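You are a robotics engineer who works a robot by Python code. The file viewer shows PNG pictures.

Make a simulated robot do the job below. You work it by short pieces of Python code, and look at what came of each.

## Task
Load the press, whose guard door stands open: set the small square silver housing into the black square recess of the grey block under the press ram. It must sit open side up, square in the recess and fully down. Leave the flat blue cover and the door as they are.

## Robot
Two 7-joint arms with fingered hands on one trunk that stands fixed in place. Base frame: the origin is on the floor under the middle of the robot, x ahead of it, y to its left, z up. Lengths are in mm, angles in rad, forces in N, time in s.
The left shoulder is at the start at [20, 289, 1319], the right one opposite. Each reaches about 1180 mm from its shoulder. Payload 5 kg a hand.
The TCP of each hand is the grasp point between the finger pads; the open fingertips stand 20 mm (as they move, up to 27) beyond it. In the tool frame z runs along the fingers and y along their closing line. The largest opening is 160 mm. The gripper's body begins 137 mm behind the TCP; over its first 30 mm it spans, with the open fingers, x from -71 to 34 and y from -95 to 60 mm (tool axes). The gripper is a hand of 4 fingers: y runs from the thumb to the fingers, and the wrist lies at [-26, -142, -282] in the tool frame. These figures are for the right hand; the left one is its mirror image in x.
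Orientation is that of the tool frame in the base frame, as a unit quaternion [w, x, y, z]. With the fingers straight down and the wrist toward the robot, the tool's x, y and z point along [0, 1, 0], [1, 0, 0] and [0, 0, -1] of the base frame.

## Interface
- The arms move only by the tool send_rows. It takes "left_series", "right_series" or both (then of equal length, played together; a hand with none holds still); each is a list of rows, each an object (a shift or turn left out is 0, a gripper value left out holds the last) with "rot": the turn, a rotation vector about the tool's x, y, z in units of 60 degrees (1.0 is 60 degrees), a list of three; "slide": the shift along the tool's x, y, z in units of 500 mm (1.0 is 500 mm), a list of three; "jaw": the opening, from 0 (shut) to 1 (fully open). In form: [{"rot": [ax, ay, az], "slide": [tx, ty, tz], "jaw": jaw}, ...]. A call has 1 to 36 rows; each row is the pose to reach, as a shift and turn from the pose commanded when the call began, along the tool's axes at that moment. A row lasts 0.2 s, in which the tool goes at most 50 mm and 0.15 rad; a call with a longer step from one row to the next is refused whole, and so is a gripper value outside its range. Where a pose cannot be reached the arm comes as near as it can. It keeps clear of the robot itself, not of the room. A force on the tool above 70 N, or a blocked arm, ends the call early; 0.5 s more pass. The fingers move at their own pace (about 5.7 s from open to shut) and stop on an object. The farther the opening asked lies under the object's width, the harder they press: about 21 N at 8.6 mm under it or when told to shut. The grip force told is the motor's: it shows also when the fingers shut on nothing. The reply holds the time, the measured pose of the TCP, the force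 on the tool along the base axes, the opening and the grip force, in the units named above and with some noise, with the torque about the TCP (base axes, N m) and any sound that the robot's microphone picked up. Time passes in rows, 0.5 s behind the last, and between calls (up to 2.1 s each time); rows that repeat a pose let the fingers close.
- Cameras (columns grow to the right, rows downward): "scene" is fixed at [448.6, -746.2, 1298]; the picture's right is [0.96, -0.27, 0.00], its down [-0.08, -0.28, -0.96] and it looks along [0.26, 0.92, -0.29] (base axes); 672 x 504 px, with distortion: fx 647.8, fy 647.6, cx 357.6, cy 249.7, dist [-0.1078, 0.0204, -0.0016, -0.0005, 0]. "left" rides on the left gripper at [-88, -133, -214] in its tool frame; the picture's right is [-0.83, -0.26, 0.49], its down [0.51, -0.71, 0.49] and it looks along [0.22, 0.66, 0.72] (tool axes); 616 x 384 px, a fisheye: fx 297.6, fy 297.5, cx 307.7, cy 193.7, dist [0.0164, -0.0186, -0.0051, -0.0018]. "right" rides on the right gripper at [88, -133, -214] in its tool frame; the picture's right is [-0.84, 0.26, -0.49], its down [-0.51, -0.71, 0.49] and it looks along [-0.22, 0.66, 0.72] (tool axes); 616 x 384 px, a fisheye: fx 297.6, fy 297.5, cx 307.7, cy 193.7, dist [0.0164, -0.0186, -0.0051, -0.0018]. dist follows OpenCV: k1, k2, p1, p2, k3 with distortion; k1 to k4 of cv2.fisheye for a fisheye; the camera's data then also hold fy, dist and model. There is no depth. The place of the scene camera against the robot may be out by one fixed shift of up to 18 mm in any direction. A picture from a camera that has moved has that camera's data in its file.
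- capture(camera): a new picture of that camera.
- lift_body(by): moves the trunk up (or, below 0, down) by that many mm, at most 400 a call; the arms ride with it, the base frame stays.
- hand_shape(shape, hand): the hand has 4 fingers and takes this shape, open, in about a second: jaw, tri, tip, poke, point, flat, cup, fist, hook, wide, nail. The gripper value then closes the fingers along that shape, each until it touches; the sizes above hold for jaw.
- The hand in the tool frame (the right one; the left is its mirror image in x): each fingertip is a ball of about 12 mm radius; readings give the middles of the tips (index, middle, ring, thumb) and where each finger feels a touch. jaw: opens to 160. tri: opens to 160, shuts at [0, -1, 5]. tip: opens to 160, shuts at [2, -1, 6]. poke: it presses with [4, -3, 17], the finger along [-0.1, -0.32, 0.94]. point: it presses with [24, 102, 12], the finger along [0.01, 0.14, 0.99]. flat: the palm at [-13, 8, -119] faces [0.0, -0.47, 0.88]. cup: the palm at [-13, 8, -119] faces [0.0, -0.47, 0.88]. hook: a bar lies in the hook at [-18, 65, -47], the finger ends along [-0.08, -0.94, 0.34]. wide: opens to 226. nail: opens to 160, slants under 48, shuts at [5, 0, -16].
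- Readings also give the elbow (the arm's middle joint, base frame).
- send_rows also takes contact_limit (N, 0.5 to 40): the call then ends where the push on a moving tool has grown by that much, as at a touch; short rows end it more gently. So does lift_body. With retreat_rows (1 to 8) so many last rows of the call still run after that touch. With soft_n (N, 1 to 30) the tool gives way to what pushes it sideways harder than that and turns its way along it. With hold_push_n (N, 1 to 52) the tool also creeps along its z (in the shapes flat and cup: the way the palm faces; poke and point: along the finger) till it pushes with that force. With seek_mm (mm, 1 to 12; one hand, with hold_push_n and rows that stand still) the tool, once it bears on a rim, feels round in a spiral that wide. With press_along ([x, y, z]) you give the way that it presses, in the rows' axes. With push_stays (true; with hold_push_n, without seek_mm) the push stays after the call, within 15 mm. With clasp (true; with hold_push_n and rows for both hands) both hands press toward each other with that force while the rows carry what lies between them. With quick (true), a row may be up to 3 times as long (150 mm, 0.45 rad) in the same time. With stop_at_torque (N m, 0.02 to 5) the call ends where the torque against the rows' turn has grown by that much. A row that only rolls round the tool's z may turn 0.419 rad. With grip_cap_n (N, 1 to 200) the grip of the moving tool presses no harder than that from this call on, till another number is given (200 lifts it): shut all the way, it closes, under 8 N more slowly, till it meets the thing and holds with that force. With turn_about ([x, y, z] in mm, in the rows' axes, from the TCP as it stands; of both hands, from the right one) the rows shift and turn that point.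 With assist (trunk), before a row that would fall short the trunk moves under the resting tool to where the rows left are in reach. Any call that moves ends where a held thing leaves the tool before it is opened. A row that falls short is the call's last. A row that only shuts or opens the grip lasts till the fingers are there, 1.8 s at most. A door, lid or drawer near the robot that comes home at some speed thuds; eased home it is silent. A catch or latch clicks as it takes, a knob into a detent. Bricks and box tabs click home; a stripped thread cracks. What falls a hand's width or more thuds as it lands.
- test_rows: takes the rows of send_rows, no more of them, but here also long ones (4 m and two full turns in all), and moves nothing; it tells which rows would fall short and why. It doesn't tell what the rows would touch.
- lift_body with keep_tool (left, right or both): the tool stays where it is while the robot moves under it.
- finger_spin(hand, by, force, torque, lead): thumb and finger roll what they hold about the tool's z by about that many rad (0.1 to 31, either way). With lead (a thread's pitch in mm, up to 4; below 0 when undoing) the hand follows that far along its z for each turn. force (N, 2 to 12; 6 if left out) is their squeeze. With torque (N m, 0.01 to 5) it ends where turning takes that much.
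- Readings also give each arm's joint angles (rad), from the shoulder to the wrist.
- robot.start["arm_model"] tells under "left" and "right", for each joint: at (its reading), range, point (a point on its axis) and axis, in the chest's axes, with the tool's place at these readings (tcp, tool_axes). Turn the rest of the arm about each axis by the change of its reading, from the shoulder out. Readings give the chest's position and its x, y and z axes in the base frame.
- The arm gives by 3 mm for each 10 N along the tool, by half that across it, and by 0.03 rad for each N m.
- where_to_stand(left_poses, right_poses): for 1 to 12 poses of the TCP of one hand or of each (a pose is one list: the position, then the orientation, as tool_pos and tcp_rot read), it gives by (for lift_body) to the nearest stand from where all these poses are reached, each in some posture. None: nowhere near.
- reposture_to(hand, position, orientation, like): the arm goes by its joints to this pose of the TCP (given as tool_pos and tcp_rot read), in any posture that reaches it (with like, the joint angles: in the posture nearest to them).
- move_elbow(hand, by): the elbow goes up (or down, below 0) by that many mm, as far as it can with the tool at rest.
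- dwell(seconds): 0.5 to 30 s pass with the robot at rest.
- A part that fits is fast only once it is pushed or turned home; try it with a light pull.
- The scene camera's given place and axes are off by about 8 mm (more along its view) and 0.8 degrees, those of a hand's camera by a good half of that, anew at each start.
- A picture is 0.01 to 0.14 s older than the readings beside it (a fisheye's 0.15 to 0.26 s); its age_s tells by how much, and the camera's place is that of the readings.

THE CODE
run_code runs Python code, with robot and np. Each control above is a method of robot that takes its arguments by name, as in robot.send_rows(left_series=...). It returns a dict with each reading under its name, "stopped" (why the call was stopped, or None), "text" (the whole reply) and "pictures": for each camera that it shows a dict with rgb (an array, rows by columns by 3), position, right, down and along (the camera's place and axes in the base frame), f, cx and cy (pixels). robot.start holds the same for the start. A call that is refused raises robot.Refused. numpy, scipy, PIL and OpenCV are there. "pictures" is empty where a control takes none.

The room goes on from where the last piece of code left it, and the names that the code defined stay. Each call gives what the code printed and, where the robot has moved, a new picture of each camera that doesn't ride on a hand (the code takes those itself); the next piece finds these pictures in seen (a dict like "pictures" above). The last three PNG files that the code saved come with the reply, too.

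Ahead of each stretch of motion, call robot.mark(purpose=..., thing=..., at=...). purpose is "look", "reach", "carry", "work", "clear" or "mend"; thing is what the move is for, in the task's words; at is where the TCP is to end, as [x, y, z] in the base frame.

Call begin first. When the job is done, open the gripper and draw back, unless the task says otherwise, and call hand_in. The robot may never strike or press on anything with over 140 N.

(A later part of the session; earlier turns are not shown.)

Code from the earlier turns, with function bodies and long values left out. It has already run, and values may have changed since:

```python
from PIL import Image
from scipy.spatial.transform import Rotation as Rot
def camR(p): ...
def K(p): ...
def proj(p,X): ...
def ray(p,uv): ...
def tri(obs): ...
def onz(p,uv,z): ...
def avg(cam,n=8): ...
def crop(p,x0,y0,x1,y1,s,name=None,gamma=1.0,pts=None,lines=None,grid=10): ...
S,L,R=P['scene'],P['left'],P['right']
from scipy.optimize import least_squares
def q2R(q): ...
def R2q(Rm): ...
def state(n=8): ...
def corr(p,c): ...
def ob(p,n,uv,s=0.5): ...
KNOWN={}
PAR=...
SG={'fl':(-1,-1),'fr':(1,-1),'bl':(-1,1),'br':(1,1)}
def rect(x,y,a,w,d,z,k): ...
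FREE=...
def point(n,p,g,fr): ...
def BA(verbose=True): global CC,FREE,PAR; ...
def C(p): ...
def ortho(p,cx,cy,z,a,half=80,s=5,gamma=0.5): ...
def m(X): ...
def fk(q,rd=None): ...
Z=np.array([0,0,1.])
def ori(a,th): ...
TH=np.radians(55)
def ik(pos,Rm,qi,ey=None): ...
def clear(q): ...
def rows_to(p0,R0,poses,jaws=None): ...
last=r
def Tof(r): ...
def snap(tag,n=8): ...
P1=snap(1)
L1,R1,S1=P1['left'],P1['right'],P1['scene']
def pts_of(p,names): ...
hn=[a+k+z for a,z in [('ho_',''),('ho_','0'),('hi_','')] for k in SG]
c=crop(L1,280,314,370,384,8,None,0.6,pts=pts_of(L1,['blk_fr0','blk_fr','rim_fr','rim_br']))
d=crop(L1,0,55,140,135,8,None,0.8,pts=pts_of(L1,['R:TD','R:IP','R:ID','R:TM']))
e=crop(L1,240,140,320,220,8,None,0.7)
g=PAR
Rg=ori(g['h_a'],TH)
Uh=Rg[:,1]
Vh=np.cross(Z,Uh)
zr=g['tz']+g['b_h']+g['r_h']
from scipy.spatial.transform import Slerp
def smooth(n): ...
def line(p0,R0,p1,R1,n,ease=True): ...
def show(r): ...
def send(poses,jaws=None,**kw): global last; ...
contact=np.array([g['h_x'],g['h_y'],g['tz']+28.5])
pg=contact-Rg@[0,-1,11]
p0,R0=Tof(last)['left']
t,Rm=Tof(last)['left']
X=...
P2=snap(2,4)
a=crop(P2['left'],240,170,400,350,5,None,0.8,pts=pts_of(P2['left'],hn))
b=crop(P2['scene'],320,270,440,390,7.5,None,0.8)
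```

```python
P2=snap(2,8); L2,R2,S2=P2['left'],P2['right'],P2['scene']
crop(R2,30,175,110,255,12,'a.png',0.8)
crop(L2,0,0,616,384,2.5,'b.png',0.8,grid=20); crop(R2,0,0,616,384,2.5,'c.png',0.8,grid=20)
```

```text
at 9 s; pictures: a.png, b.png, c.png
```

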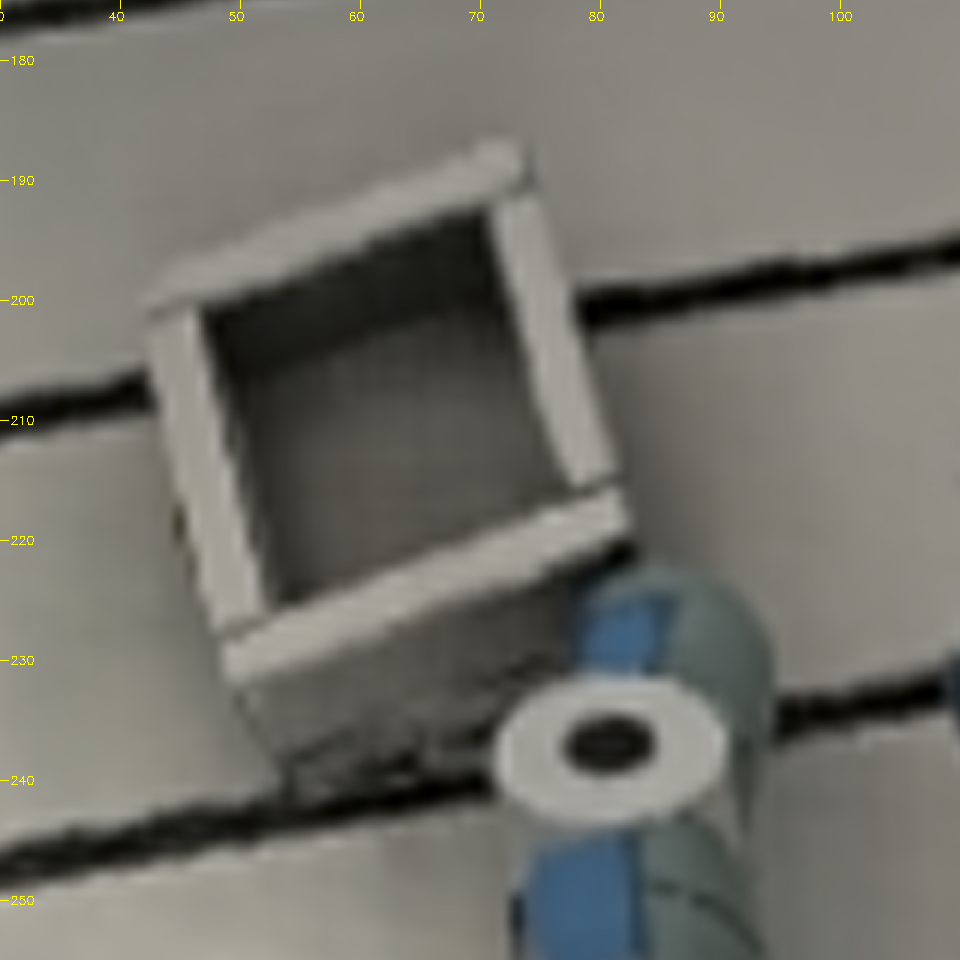

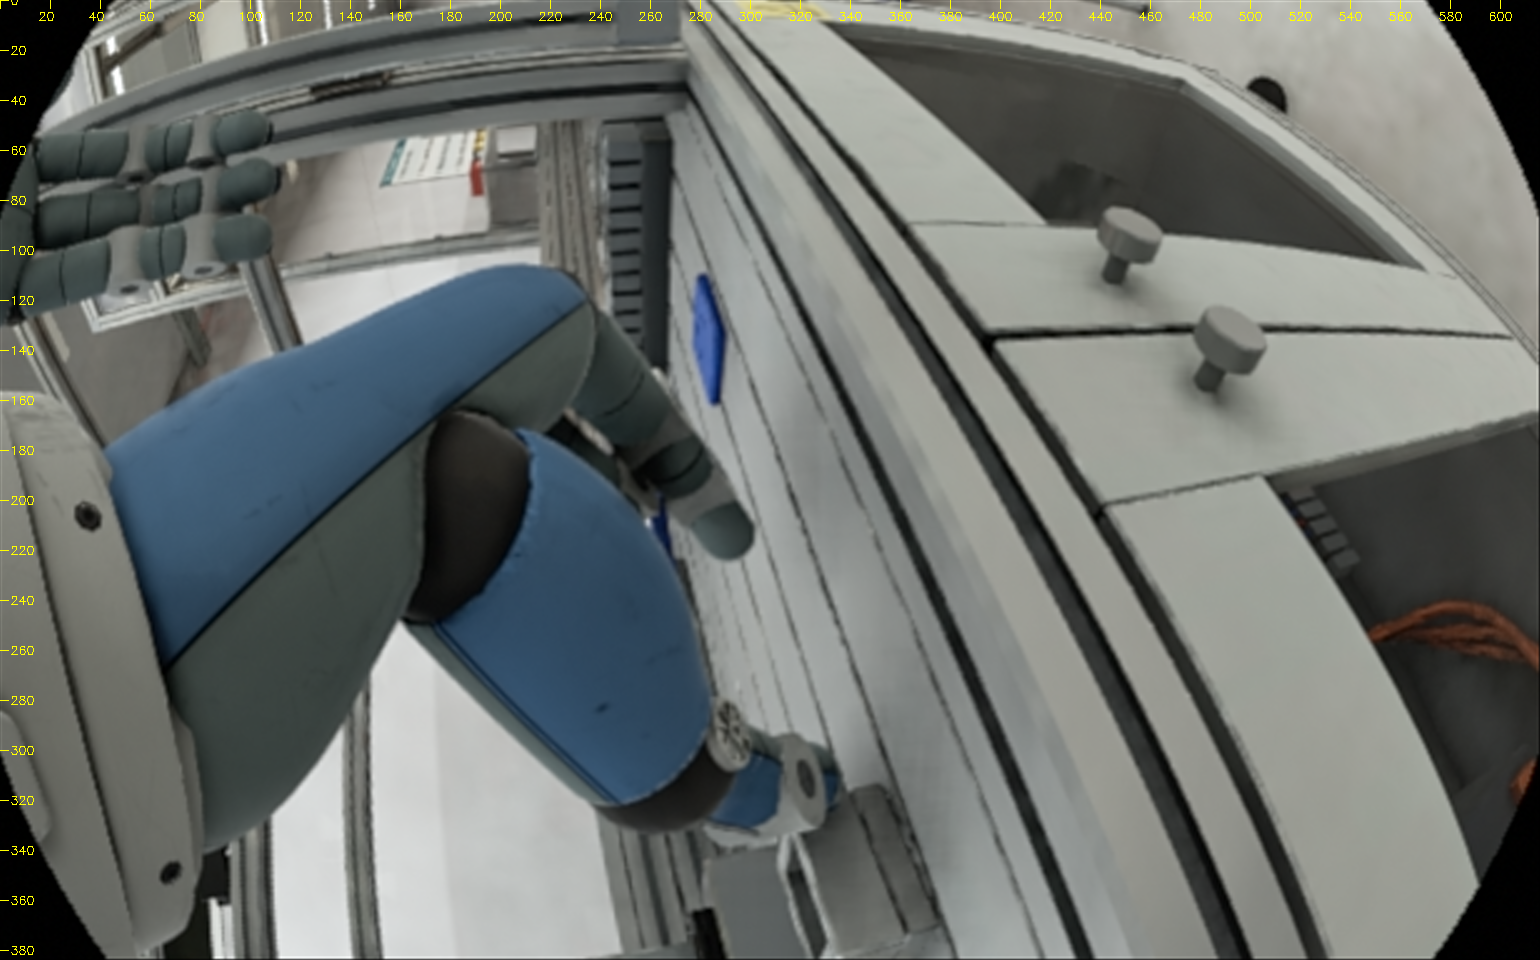

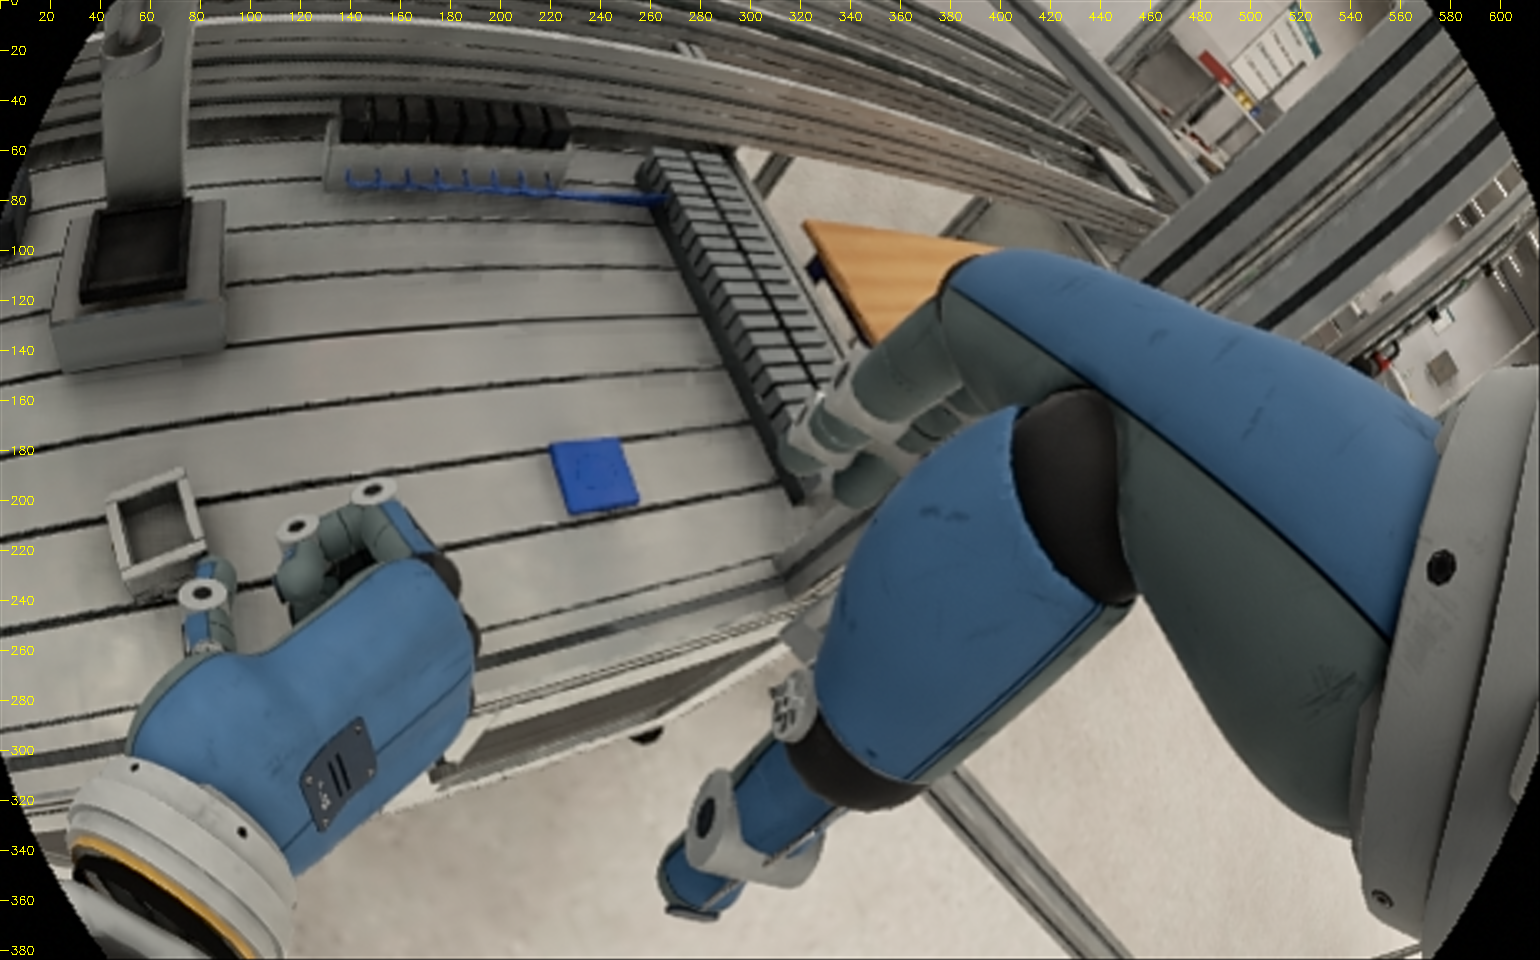

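```python
def fit_h(obs,x0,z):
    def f(x):
        return np.concatenate([(proj(C(p),rect(x[0],x[1],x[2],g['h_wi'] if n[1]=='i' else g['h_wo'],g['h_wi'] if n[1]=='i' else g['h_wo'],z+(0 if n.endswith('0') else g['h_h']),n[3:5]))[0]-uv) for p,n,uv in obs])
    s=least_squares(f,x0,x_scale=[1,1,.02]); return s.x,s.fun
o=[(R2,'hi_bl',(46.3,200.8)),(R2,'hi_br',(70.8,191.7)),(R2,'hi_fr',(78,215.7)),(R2,'hi_fl',(53,226.3))]
hx,e=fit_h(o,[750,280,-0.65],g['tz']); print(hx,e,m([hx[0],hx[1],0]),np.degrees(hx[2]-g['b_a']))
def boxlines(p,c,Rm,wo=None,wi=None,h=None):
    wo=wo or g['h_wo']; wi=wi or g['h_wi']; h=h or g['h_h']
    sq=np.array([[-1,-1],[1,-1],[1,1],[-1,1],[-1,-1]])/2
    Ls=[np.c_[sq*wo,np.zeros(5)],np.c_[sq*wo,np.full(5,h)],np.c_[sq*wi,np.full(5,h)]]+[np.array([[*(s*wo),0],[*(s*wo),h]]) for s in sq[:4]]
    return [proj(C(p),np.array(c)+np.vstack([np.linspace(l[i],l[i+1],6) for i in range(len(l)-1)])@Rm.T) for l in Ls]
Rz=lambda a:Rot.from_rotvec([0,0,a]).as_matrix()
a=crop(L2,300,300,385,384,10,None,0.8); b=crop(L2,300,300,385,384,10,None,0.8,lines=boxlines(L2,[hx[0],hx[1],g['tz']],Rz(hx[2])))
Image.fromarray(np.hstack([a,b])).save('a.png')
Image.fromarray(ortho(R2,hx[0],hx[1],g['tz']+g['h_h'],hx[2],45,8,0.9)).save('b.png')
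crop(L2,260,330,320,384,16,'c.png',0.5,pts=pts_of(L2,['blk_fr','blk_br','rim_fr','rim_br','rim_fr0','rim_br0']))
```

```text
[750.77 287.02  -0.59] [ 0.36  0.07 -0.45  0.01 -0.19  0.3   0.3  -0.35] [[  14.93 -207.75    0.  ]] 11.402510530985383
at 9 s; pictures: a.png, b.png, c.png
```

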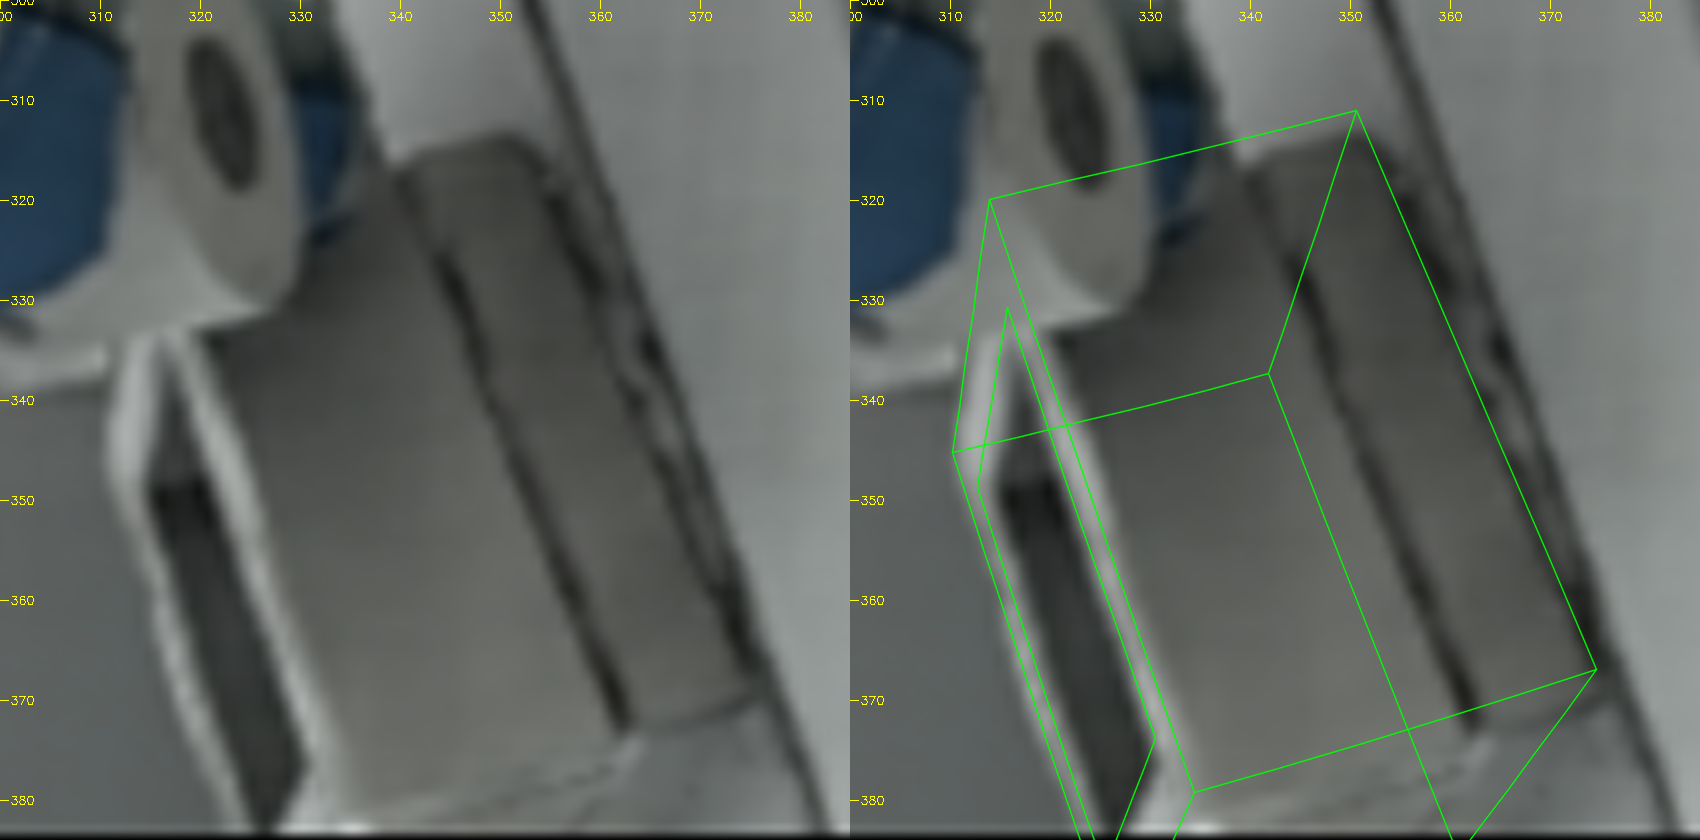

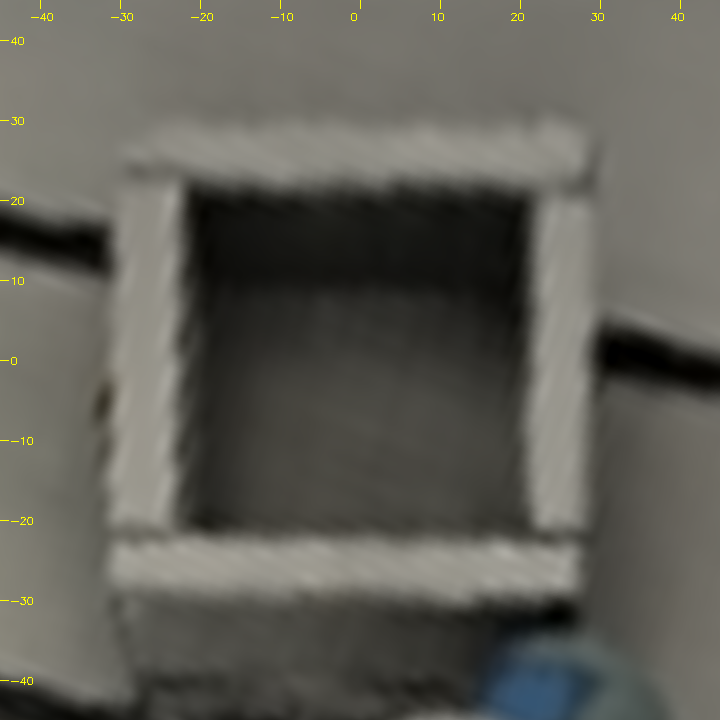

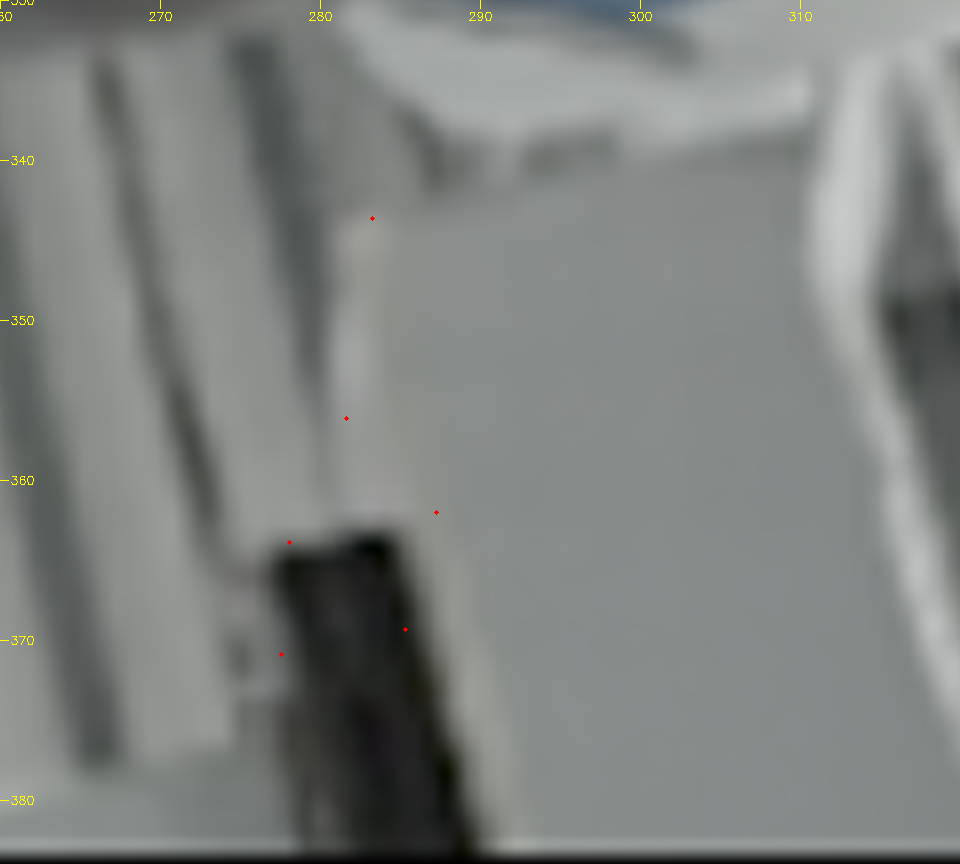

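```python
_point=point
def point(n,p,g,fr):
    if n[:3] in('gi_','go_'):
        w=g['h_wi'] if n[1]=='i' else g['h_wo']
        return rect(g['g_x'],g['g_y'],g['g_a'],w,w,g['tz']+(0 if n.endswith('0') else g['h_h']),n[3:5])
    return _point(n,p,g,fr)
PAR.update(g_x=hx[0],g_y=hx[1],g_a=hx[2])
for p,n,uv in o: ob(p,'g'+n[1:],uv,.5)
for n,uv,s in [('go_fr0',(351.5,312.5),.8),('go_fl0',(376.3,369.7),.8),('go_fl',(335.5,382),1),('gi_fl',(331,376.7),.7),('gi_br',(314.5,349),.8),('rim_fr',(277,364.3),.7),('blk_fr',(282.5,343.3),.8)]: ob(L2,n,uv,s)
BA(); g=PAR
O=np.array([g['b_x'],g['b_y'],0]); U=np.array([np.cos(g['b_a']),np.sin(g['b_a']),0]); V=np.cross(Z,U)
Rg=ori(g['g_a'],TH); Uh=Rg[:,1]; Vh=np.cross(Z,Uh)
contact=np.array([g['g_x'],g['g_y'],g['tz']+28.5])
pg=contact-Rg@[0,-1.5,6.3]-1.0*Uh
p0,R0=Tof(last)['left']
d=p0-pg; print(d@Uh,d@Vh,d[2])
from scipy.interpolate import CubicSpline, PchipInterpolator
way=np.array([[d@Uh,d@Vh,d[2]],[d@Uh-6,d@Vh-11,5],[42,-60,7],[10,-54,6],[1,-38,4],[0,-18,1.5],[0,0,0]])
sk=np.r_[0,np.cumsum(np.linalg.norm(np.diff(way,axis=0),axis=1))]; sk/=sk[-1]
sp=PchipInterpolator(sk,way); sl=Slerp([0,1],Rot.from_matrix([R0,Rg]))
poses=[]
for s in smooth(13):
    w=sp(s); p=pg+w[0]*Uh+w[1]*Vh+w[2]*Z; Rm=sl(min(1,s/0.6)).as_matrix(); poses.append((p,Rm))
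    tips=[p+Rm@np.array(last['left_fingertips'][i])-contact for i in (3,0)]
    print([np.array([x@Uh,x@Vh,x[2]]) for x in tips])
```

```text
cost 53.33441613958807 293
{'h_x': (np.float64(790.032), np.float64(0.99)), 'h_y': (np.float64(199.872), np.float64(0.358)), 'h_a': (np.float64(-0.736), np.float64(0.006)), 'h_wi': (np.float64(43.443), np.float64(0.302)), 'h_wo': (np.float64(58.49), np.float64(0.387)), 'h_h': (np.float64(35.169), np.float64(0.386)), 'tz': (np.float64(805.691), np.float64(0.66)), 'b_x': (np.float64(885.618), np.float64(1.244)), 'b_y': (np.float64(441.128), np.float64(0.943)), 'b_a': (np.float64(-0.786), np.float64(0.005)), 'b_w': (np.float64(137.165), np.float64(0.83)), 'b_d': (np.float64(106.08), np.float64(1.331)), 'b_h': (np.float64(53.854), np.float64(0.706)), 'r_w': (np.float64(84.073), np.float64(0.579)), 'r_h': (np.float64(13.588), np.float64(0.623)), 'c_x': (np.float64(972.979), np.float64(1.158)), 'c_y': (np.float64(62.253), np.float64(0.622)), 'c_a': (np.float64(-0.83), np.float64(0.01)), 'c_w': (np.float64(57.804), np.float64(0.558)), 'c_h': (np.float64(6.108), np.float64(0.649)), 'g_x': (np.float64(749.773), np.float64(1.077)), 'g_y': (np.float64(287.781), np.float64(0.566)), 'g_a': (np.float64(-0.608), np.float64(0.011))}
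w_k1 [702.75 101.66 679.53]; w_k2 [748.59  54.72 680.86]; TD [-17.34 -85.14 -28.55]; TM [-27.81 -69.36 -80.55]; IP [-28.18  68.95 -55.99]; ID [-25.17  82.52 -17.31]; 
scene [ 8.38  7.47 10.93] [ 0.06 -0.67  0.25]
left [ 2.27 -1.05 -8.1 ] [ 0.28 -0.14  0.25]
right [-4.23  2.75 -5.91] [ 0.25 -0.65 -0.04]
scene None hi_br [-1.09 -0.09]
right None cv_fl [1.18 0.48]
left 2 gi_br [-1.54  0.29]
83.79714554817845 -53.22652168788062 2.7950951074782324
[array([ 27.51, -49.31,   4.13]), array([137.06, -62.17,   2.6 ])]
[array([ 24.44, -56.62,   5.36]), array([134.12, -68.35,   3.83])]
[array([ 17.76, -58.87,   6.38]), array([127.61, -68.87,   4.87])]
[array([  5.24, -58.67,   7.28]), array([115.28, -66.46,   5.79])]
[array([-10.82, -57.74,   7.82]), array([ 99.36, -63.  ,   6.34])]
[array([-27.4 , -57.  ,   7.66]), array([ 82.88, -59.52,   6.21])]
[array([-43.3 , -55.4 ,   7.04]), array([ 67.01, -55.11,   5.61])]
[array([-53.24, -46.11,   5.73]), array([ 57.06, -44.78,   4.32])]
[array([-56.05, -31.85,   3.93]), array([ 54.25, -30.53,   2.51])]
[array([-56.5 , -19.25,   2.38]), array([ 53.8 , -17.92,   0.96])]
[array([-56.5 ,  -9.43,   1.47]), array([53.8 , -8.1 ,  0.05])]
[array([-56.5 ,  -2.97,   0.97]), array([53.8 , -1.64, -0.44])]
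[array([-56.5 ,  -0.65,   0.82]), array([53.8 ,  0.68, -0.6 ])]
at 9 s; pictures: none, as the robot has not moved
```

```python
robot.mark(purpose='mend',thing='small square silver housing',at=[float(x) for x in pg])
r=send(poses)
t,Rm=Tof(last)['left']
for i in (0,3):
    X=t+Rm@np.array(last['left_fingertips'][i])-contact; print(X@Uh,X@Vh,X[2])
P3=snap(3,6); L3,R3,S3=P3['left'],P3['right'],P3['scene']
hc=np.array([g['g_x'],g['g_y'],g['tz']])
a=crop(L3,240,170,400,350,5,None,0.8); b=crop(L3,240,170,400,350,5,None,0.8,lines=boxlines(L3,hc,Rz(g['g_a'])))
Image.fromarray(np.hstack([a,b])).save('a.png')
crop(R3,0,150,180,300,6,'b.png',0.8,lines=boxlines(R3,hc,Rz(g['g_a'])))
```

```text
stopped None
t: 11.8
left_tool_pos: [747.3, 282.6, 836.7]
left_tcp_rot: [-0.215, 0.785, 0.412, 0.41]
left_contact_force: [1.4, 0.8, 0.3]
left_moment: [0.04, 0.0, 0.01]
left_opening: 85.6
left_grasp_force: 0.0
left_shape: tip
left_fingertips: [[-0.1, 53.3, 7.2], [15.9, -5.8, -73.7], [45.1, -10.9, -87.8], [0.3, -57.0, 5.3]]
left_joint angles: [1.901, -0.079, 0.171, 1.857, 0.422, 1.115, -1.33]
left_elbow: [451.1, 246.1, 1430.4]
left joints allow a turn about the tool's z of: [2.443, -6.283]
trunk travel left (down, up): [-321.0, 369.0]
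chest position: [11.5, 1.2, 1318.6]
54.20895991110955 0.389786203842144 -1.6726098599743864
-56.08557928752242 -1.3607833243936007 -0.2905355898097923
at 12 s; pictures: scene, a.png, b.png
```

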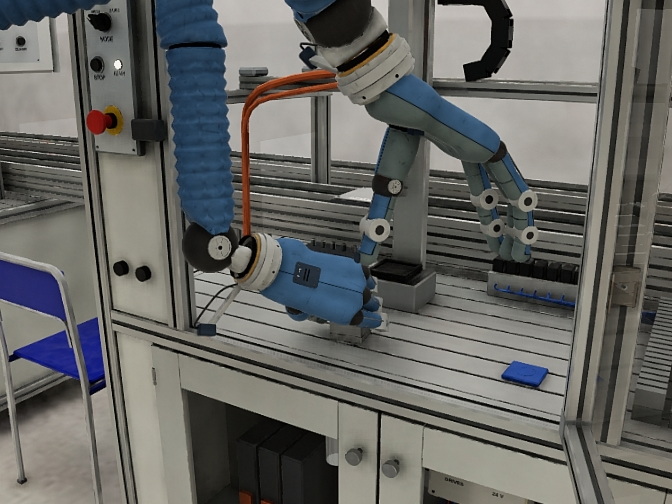

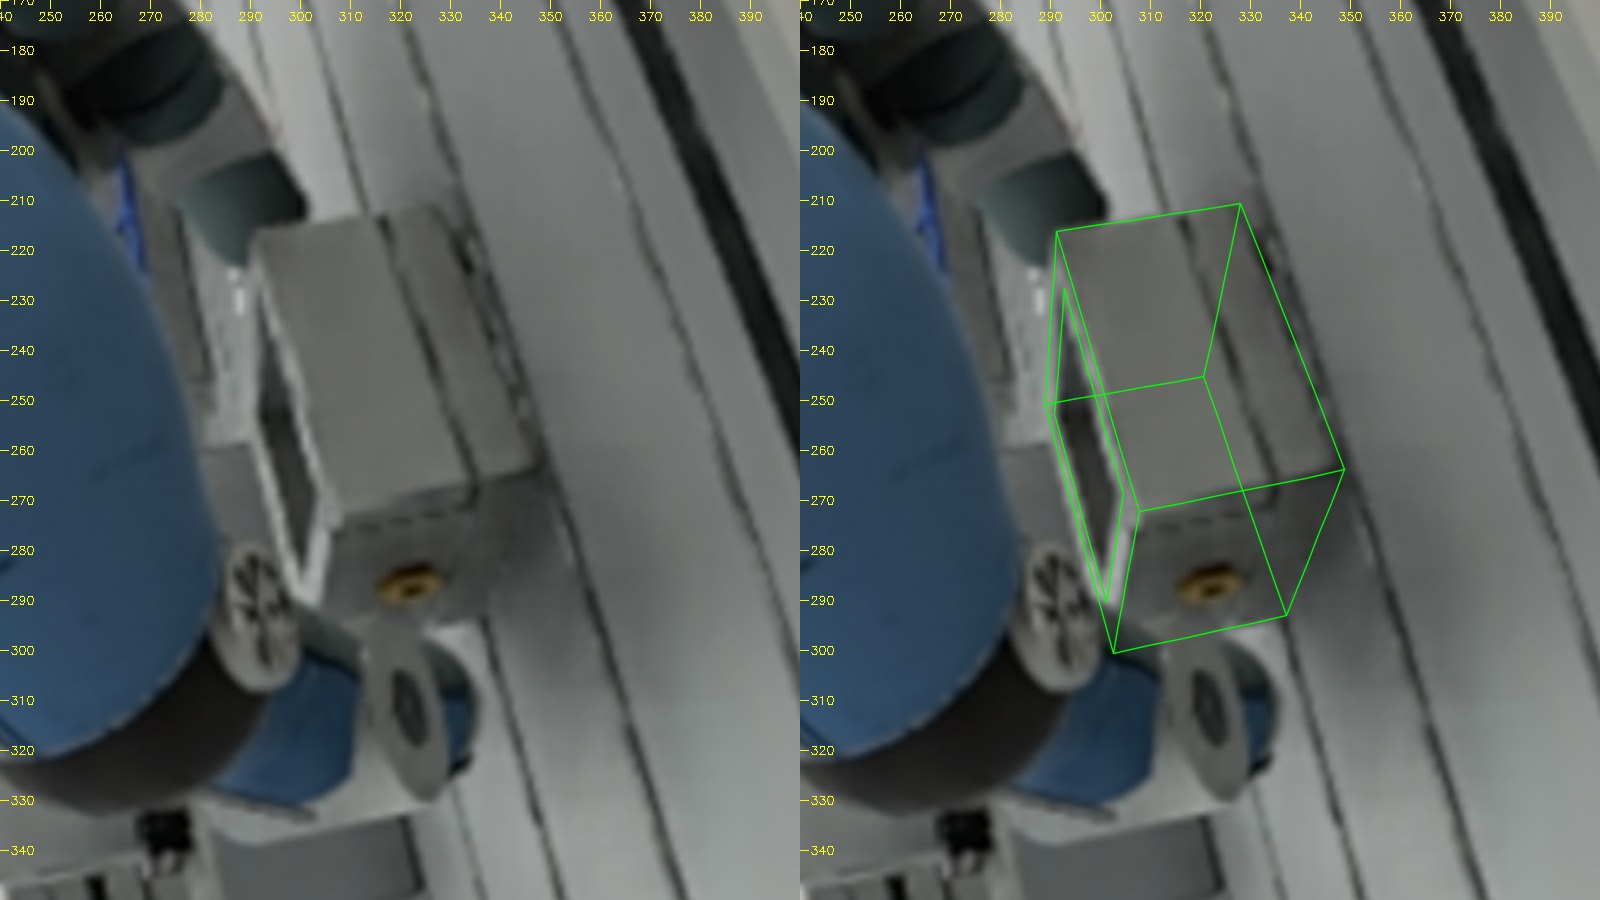

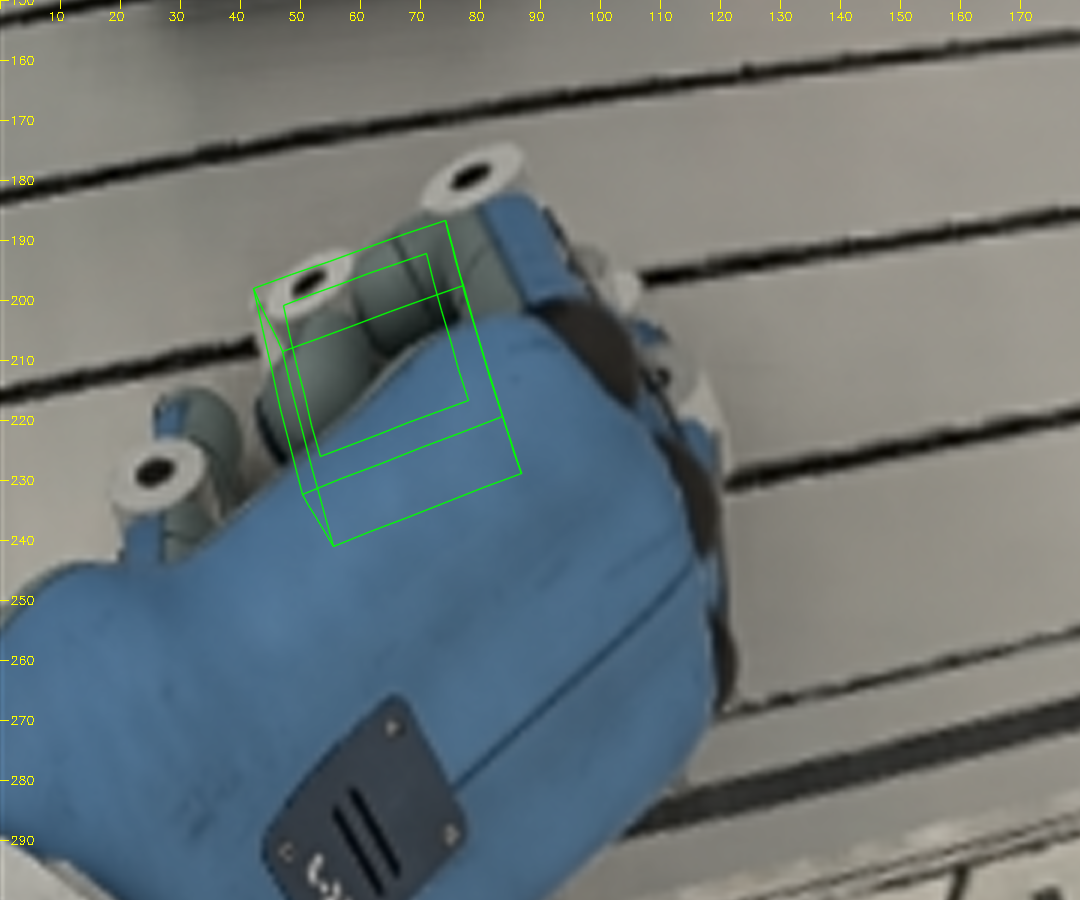

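```python
robot.mark(purpose='reach',thing='small square silver housing',at=[float(x) for x in pg])
t,Rm=Tof(last)['left']
r=send([(t+1.0*Z,Rm)]*3,[0.0]*3)
t,Rm=Tof(last)['left']
for i in (0,3):
    X=t+Rm@np.array(last['left_fingertips'][i])-contact; print(X@Uh,X@Vh,X[2])
P4=snap(4,6); L4,R4,S4=P4['left'],P4['right'],P4['scene']
a=crop(L4,240,170,400,350,5,None,0.8); b=crop(L4,240,170,400,350,5,None,0.8,lines=boxlines(L4,hc,Rz(g['g_a'])))
Image.fromarray(np.hstack([a,b])).save('a.png')
```

```text
stopped None
t: 14.3
left_tool_pos: [748.0, 283.8, 837.2]
left_tcp_rot: [-0.215, 0.785, 0.412, 0.41]
left_contact_force: [-0.9, -0.1, 0.5]
left_mean force: [0.34, -0.08, -0.13]
left_moment: [0.01, 0.01, -0.02]
left_opening: 51.3
left_grasp_force: 21.4
left_shape: tip
left_fingertips: [[-0.5, 38.0, 6.2], [14.7, -6.3, -90.2], [45.5, -8.9, -100.9], [0.4, -41.5, 4.9]]
left_touch: [[-0.1, 28.6, 6.4], -, -, [0.1, -31.5, 5.9]]
left_joint angles: [1.901, -0.079, 0.171, 1.857, 0.419, 1.115, -1.33]
left_elbow: [451.1, 246.1, 1430.4]
left joints allow a turn about the tool's z of: [2.443, -6.283]
trunk travel left (down, up): [-321.0, 369.0]
chest position: [11.5, 1.2, 1318.6]
38.80192422271407 0.6671232474547449 -0.9338170650560187
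-40.695821927703285 -0.18806471876586045 0.5246103572817447
at 14 s; pictures: scene, a.png
```

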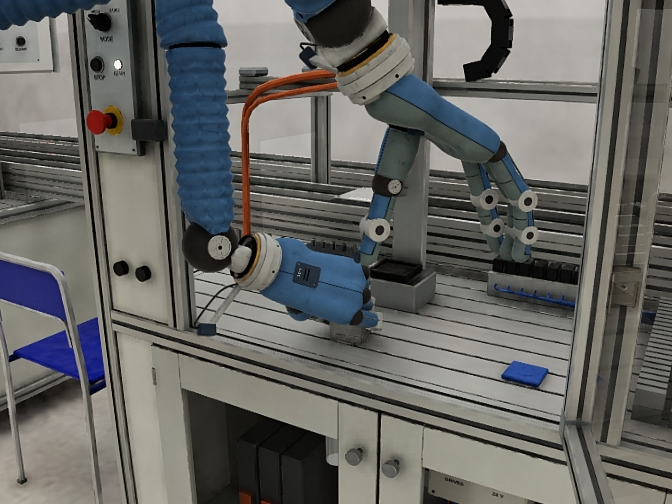

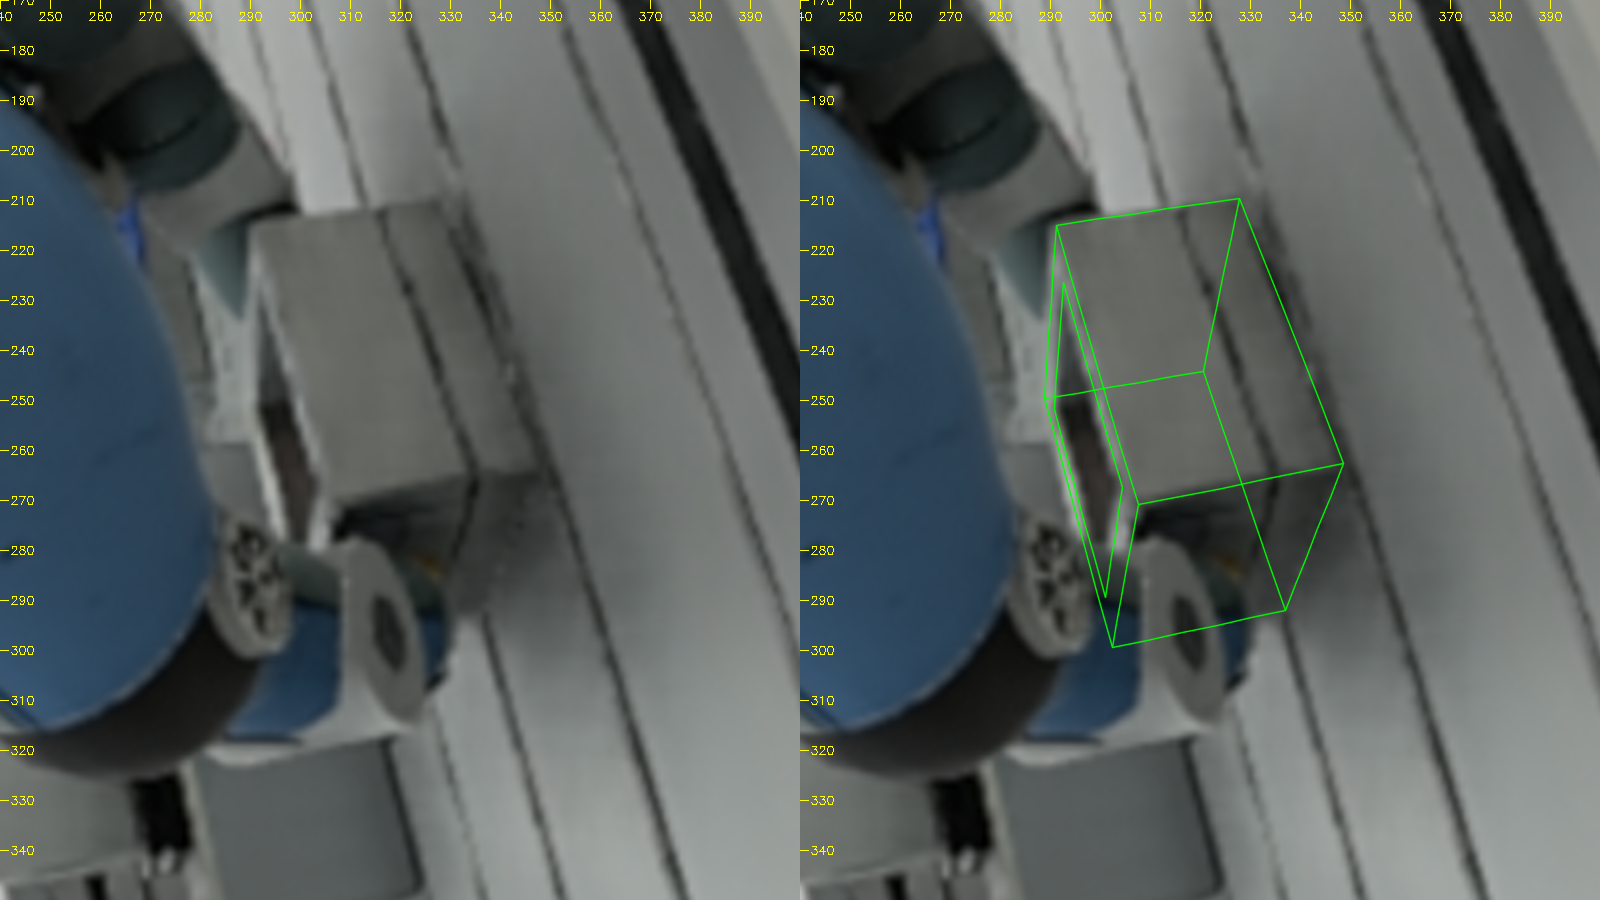

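```python
qA=np.array([2.004,-0.162,0.271,1.847,0.466,1.028,-1.433]); qB=np.array([1.895,-0.15,0.227,1.751,0.405,1.019,-1.405]); qC=np.array(last['left_joint angles'])
def jac(q):
    t,Rm,pts,ax=fk(q); return np.vstack([np.cross(ax,t-pts).T/1000,ax.T])
def follow(q,poses):
    q=q.copy(); out=[]
    for p,Rm in poses:
        for _ in range(5):
            t,Rr,_,_=fk(q); e=np.r_[(p-t)/1000,Rot.from_matrix(Rm@Rr.T).as_rotvec()]
            q=q+np.linalg.pinv(jac(q))@e
        out.append(q.copy())
    return out
for a,b in [(qA,qB),(qB,qC)]:
    q=follow(a,line(*fk(a)[:2],*fk(b)[:2],20))[-1]; print(q,b,fk(q)[2][3],fk(b)[2][3])
tg,Rgm=Tof(last)['left']; off=tg-fk(qC)[0]; print(off)
hb_t=Rgm.T@(hc-tg); hR_t=Rgm.T@Rz(g['g_a'])   # housing bottom centre in tool frame
Rp=Rz(g['b_a'])@hR_t.T
zr=g['tz']+g['b_h']+g['r_h']; print(zr)
def tcp_for(u,v,z): return O+u*U+v*V+z*Z-Rp@hb_t
for v in [-95,0]:
    q=follow(qC,line(tg-off,Rgm,tcp_for(0,v,zr+12)-off,Rp,30))[-1]; print(v,q,fk(q)[2][3],clear(q))
for ey in [170,200,230]:
    qq=ik(tcp_for(0,-95,zr+12)-off,Rp,qC,ey); q=follow(qq,line(*fk(qq)[:2],tcp_for(0,0,zr-13)-off,Rp,30))[-1]; print(ey,qq,clear(qq),'->',fk(q)[2][3],clear(q))
```

```text
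[ 1.89 -0.14  0.23  1.75  0.4   1.02 -1.41] [ 1.9  -0.15  0.23  1.75  0.41  1.02 -1.41] [ 449.11  216.73 1427.84] [ 448.53  214.04 1428.32]
[ 1.9  -0.07  0.18  1.86  0.42  1.12 -1.34] [ 1.9  -0.08  0.17  1.86  0.42  1.11 -1.33] [ 452.5   250.7  1431.49] [ 452.08  247.4  1431.95]
[ 7.72  1.74 -7.34]
873.1327955218013
-95 [ 2.06  0.13  0.05  1.84  0.01  0.87 -1.29] [ 426.71  345.32 1499.66] 41.030393999064884
0 [ 2.01  0.24  0.03  1.61 -0.12  0.7  -1.27] [ 428.45  391.91 1473.01] 0.0
170 [ 2.01 -0.29 -0.32  1.84 -0.06  0.88 -0.69] 121.9580796693337 -> [ 451.44  237.55 1430.38] 125.04671941779635
200 [ 2.03 -0.22 -0.25  1.84 -0.05  0.88 -0.8 ] 121.96105628989855 -> [ 451.15  263.91 1440.08] 108.84513427679688
230 [ 2.05 -0.15 -0.18  1.84 -0.04  0.88 -0.9 ] 121.5873811871719 -> [ 449.84  290.07 1447.1 ] 87.4957575659922
at 14 s; pictures: none, as the robot has not moved
```

```python
def in_tool(p):
    q=C(p); t,Rm=p['T']['left']; q['position']=Rm.T@(q['position']-t)
    for k in ['right','down','along']: q[k]=Rm.T@q[k]
    return q
X,e=tri([(in_tool(R1),(154.5,190.3)),(in_tool(R2),(149,195.5)),(in_tool(R3),(78.5,179.3))]); w=Rp@X; print('ring PIP disk',X,e,w@U,w@V,w[2])
circ=lambda r,z:[O+r*np.cos(a)*U+r*np.sin(a)*V+z*Z for a in np.linspace(0,2*np.pi,30)]
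a=crop(R1,30,0,90,50,14,None,0.8,lines=[proj(C(R1),circ(21,z)) for z in (1022,1037)])
b=crop(S1,375,165,425,215,14,None,0.8,lines=[proj(C(S1),circ(21,z)) for z in (1022,1037)])
Image.fromarray(np.hstack([a,b])).save('a.png')
crop(S4,280,230,420,360,8,'b.png',0.8,lines=[proj(C(S4),[tg+Rgm@Rp.T@(x-tcp_for(0,0,zr+8)) for x in circ(21,z)]) for z in (1022,1037)])
lift=tg+Z*(zr+16-g['tz'])+15*V
ql=follow(qC,line(tg-off,Rgm,lift-off,Rgm,20))[-1]; print(ql,clear(ql))
qq=ik(tcp_for(0,-70,zr+14)-off,Rp,ql,150); print(qq)
for qe in [qq,ik(tcp_for(0,-70,zr+14)-off,Rp,ql,210)]:
  for s in np.linspace(0,1,7):
    q=ql+(qe-ql)*s; t,Rm,pts,_=fk(q); print(m(t+off+Rm@hb_t)[0],np.degrees(np.arccos(np.clip((Rm@hR_t)[2,2],-1,1))).round(1),pts[3],round(clear(q)))
```

```text
ring PIP disk [ 67.93  36.81 -59.73] [array([-0.3, -0.3]), array([0.2, 0.3]), array([ 0. , -0.1])] 36.826742340082305 -10.05657278727389 89.88711171537864
[ 2.09 -0.05  0.18  1.95  0.45  1.01 -1.37] 127.26054207031075
[ 1.96 -0.35 -0.44  1.79 -0.11  0.87 -0.54]
[  12.42 -189.49  889.13] 0.0 [ 424.47  259.43 1510.93] 127
[   9.45 -164.93  880.47] 1.2 [ 427.39  240.95 1500.74] 145
[   6.72 -142.23  875.23] 2.1 [ 429.24  222.58 1490.51] 155
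[   4.33 -121.45  873.29] 2.3 [ 430.01  204.31 1480.3 ] 140
[   2.35 -102.55  874.61] 2.0 [ 429.72  186.13 1470.16] 130
[  0.86 -85.44 879.18] 1.1 [ 428.34  168.03 1460.14] 125
[ -0.   -70.   887.13] 0.0 [ 425.89  150.01 1450.28] 122
[  12.42 -189.49  889.13] 0.0 [ 424.47  259.43 1510.93] 127
[  14.17 -166.54  885.8 ] 1.1 [ 426.42  251.16 1505.26] 135
[  14.51 -145.01  883.66] 2.0 [ 428.08  242.92 1499.69] 142
[  13.34 -124.78  882.66] 2.2 [ 429.45  234.69 1494.22] 144
[  10.56 -105.69  882.83] 1.9 [ 430.53  226.48 1488.87] 136
[  6.12 -87.5  884.25] 1.1 [ 431.32  218.25 1483.63] 130
[ -0.   -70.   887.13] 0.0 [ 431.83  210.   1478.52] 122
at 14 s; pictures: a.png, b.png
```

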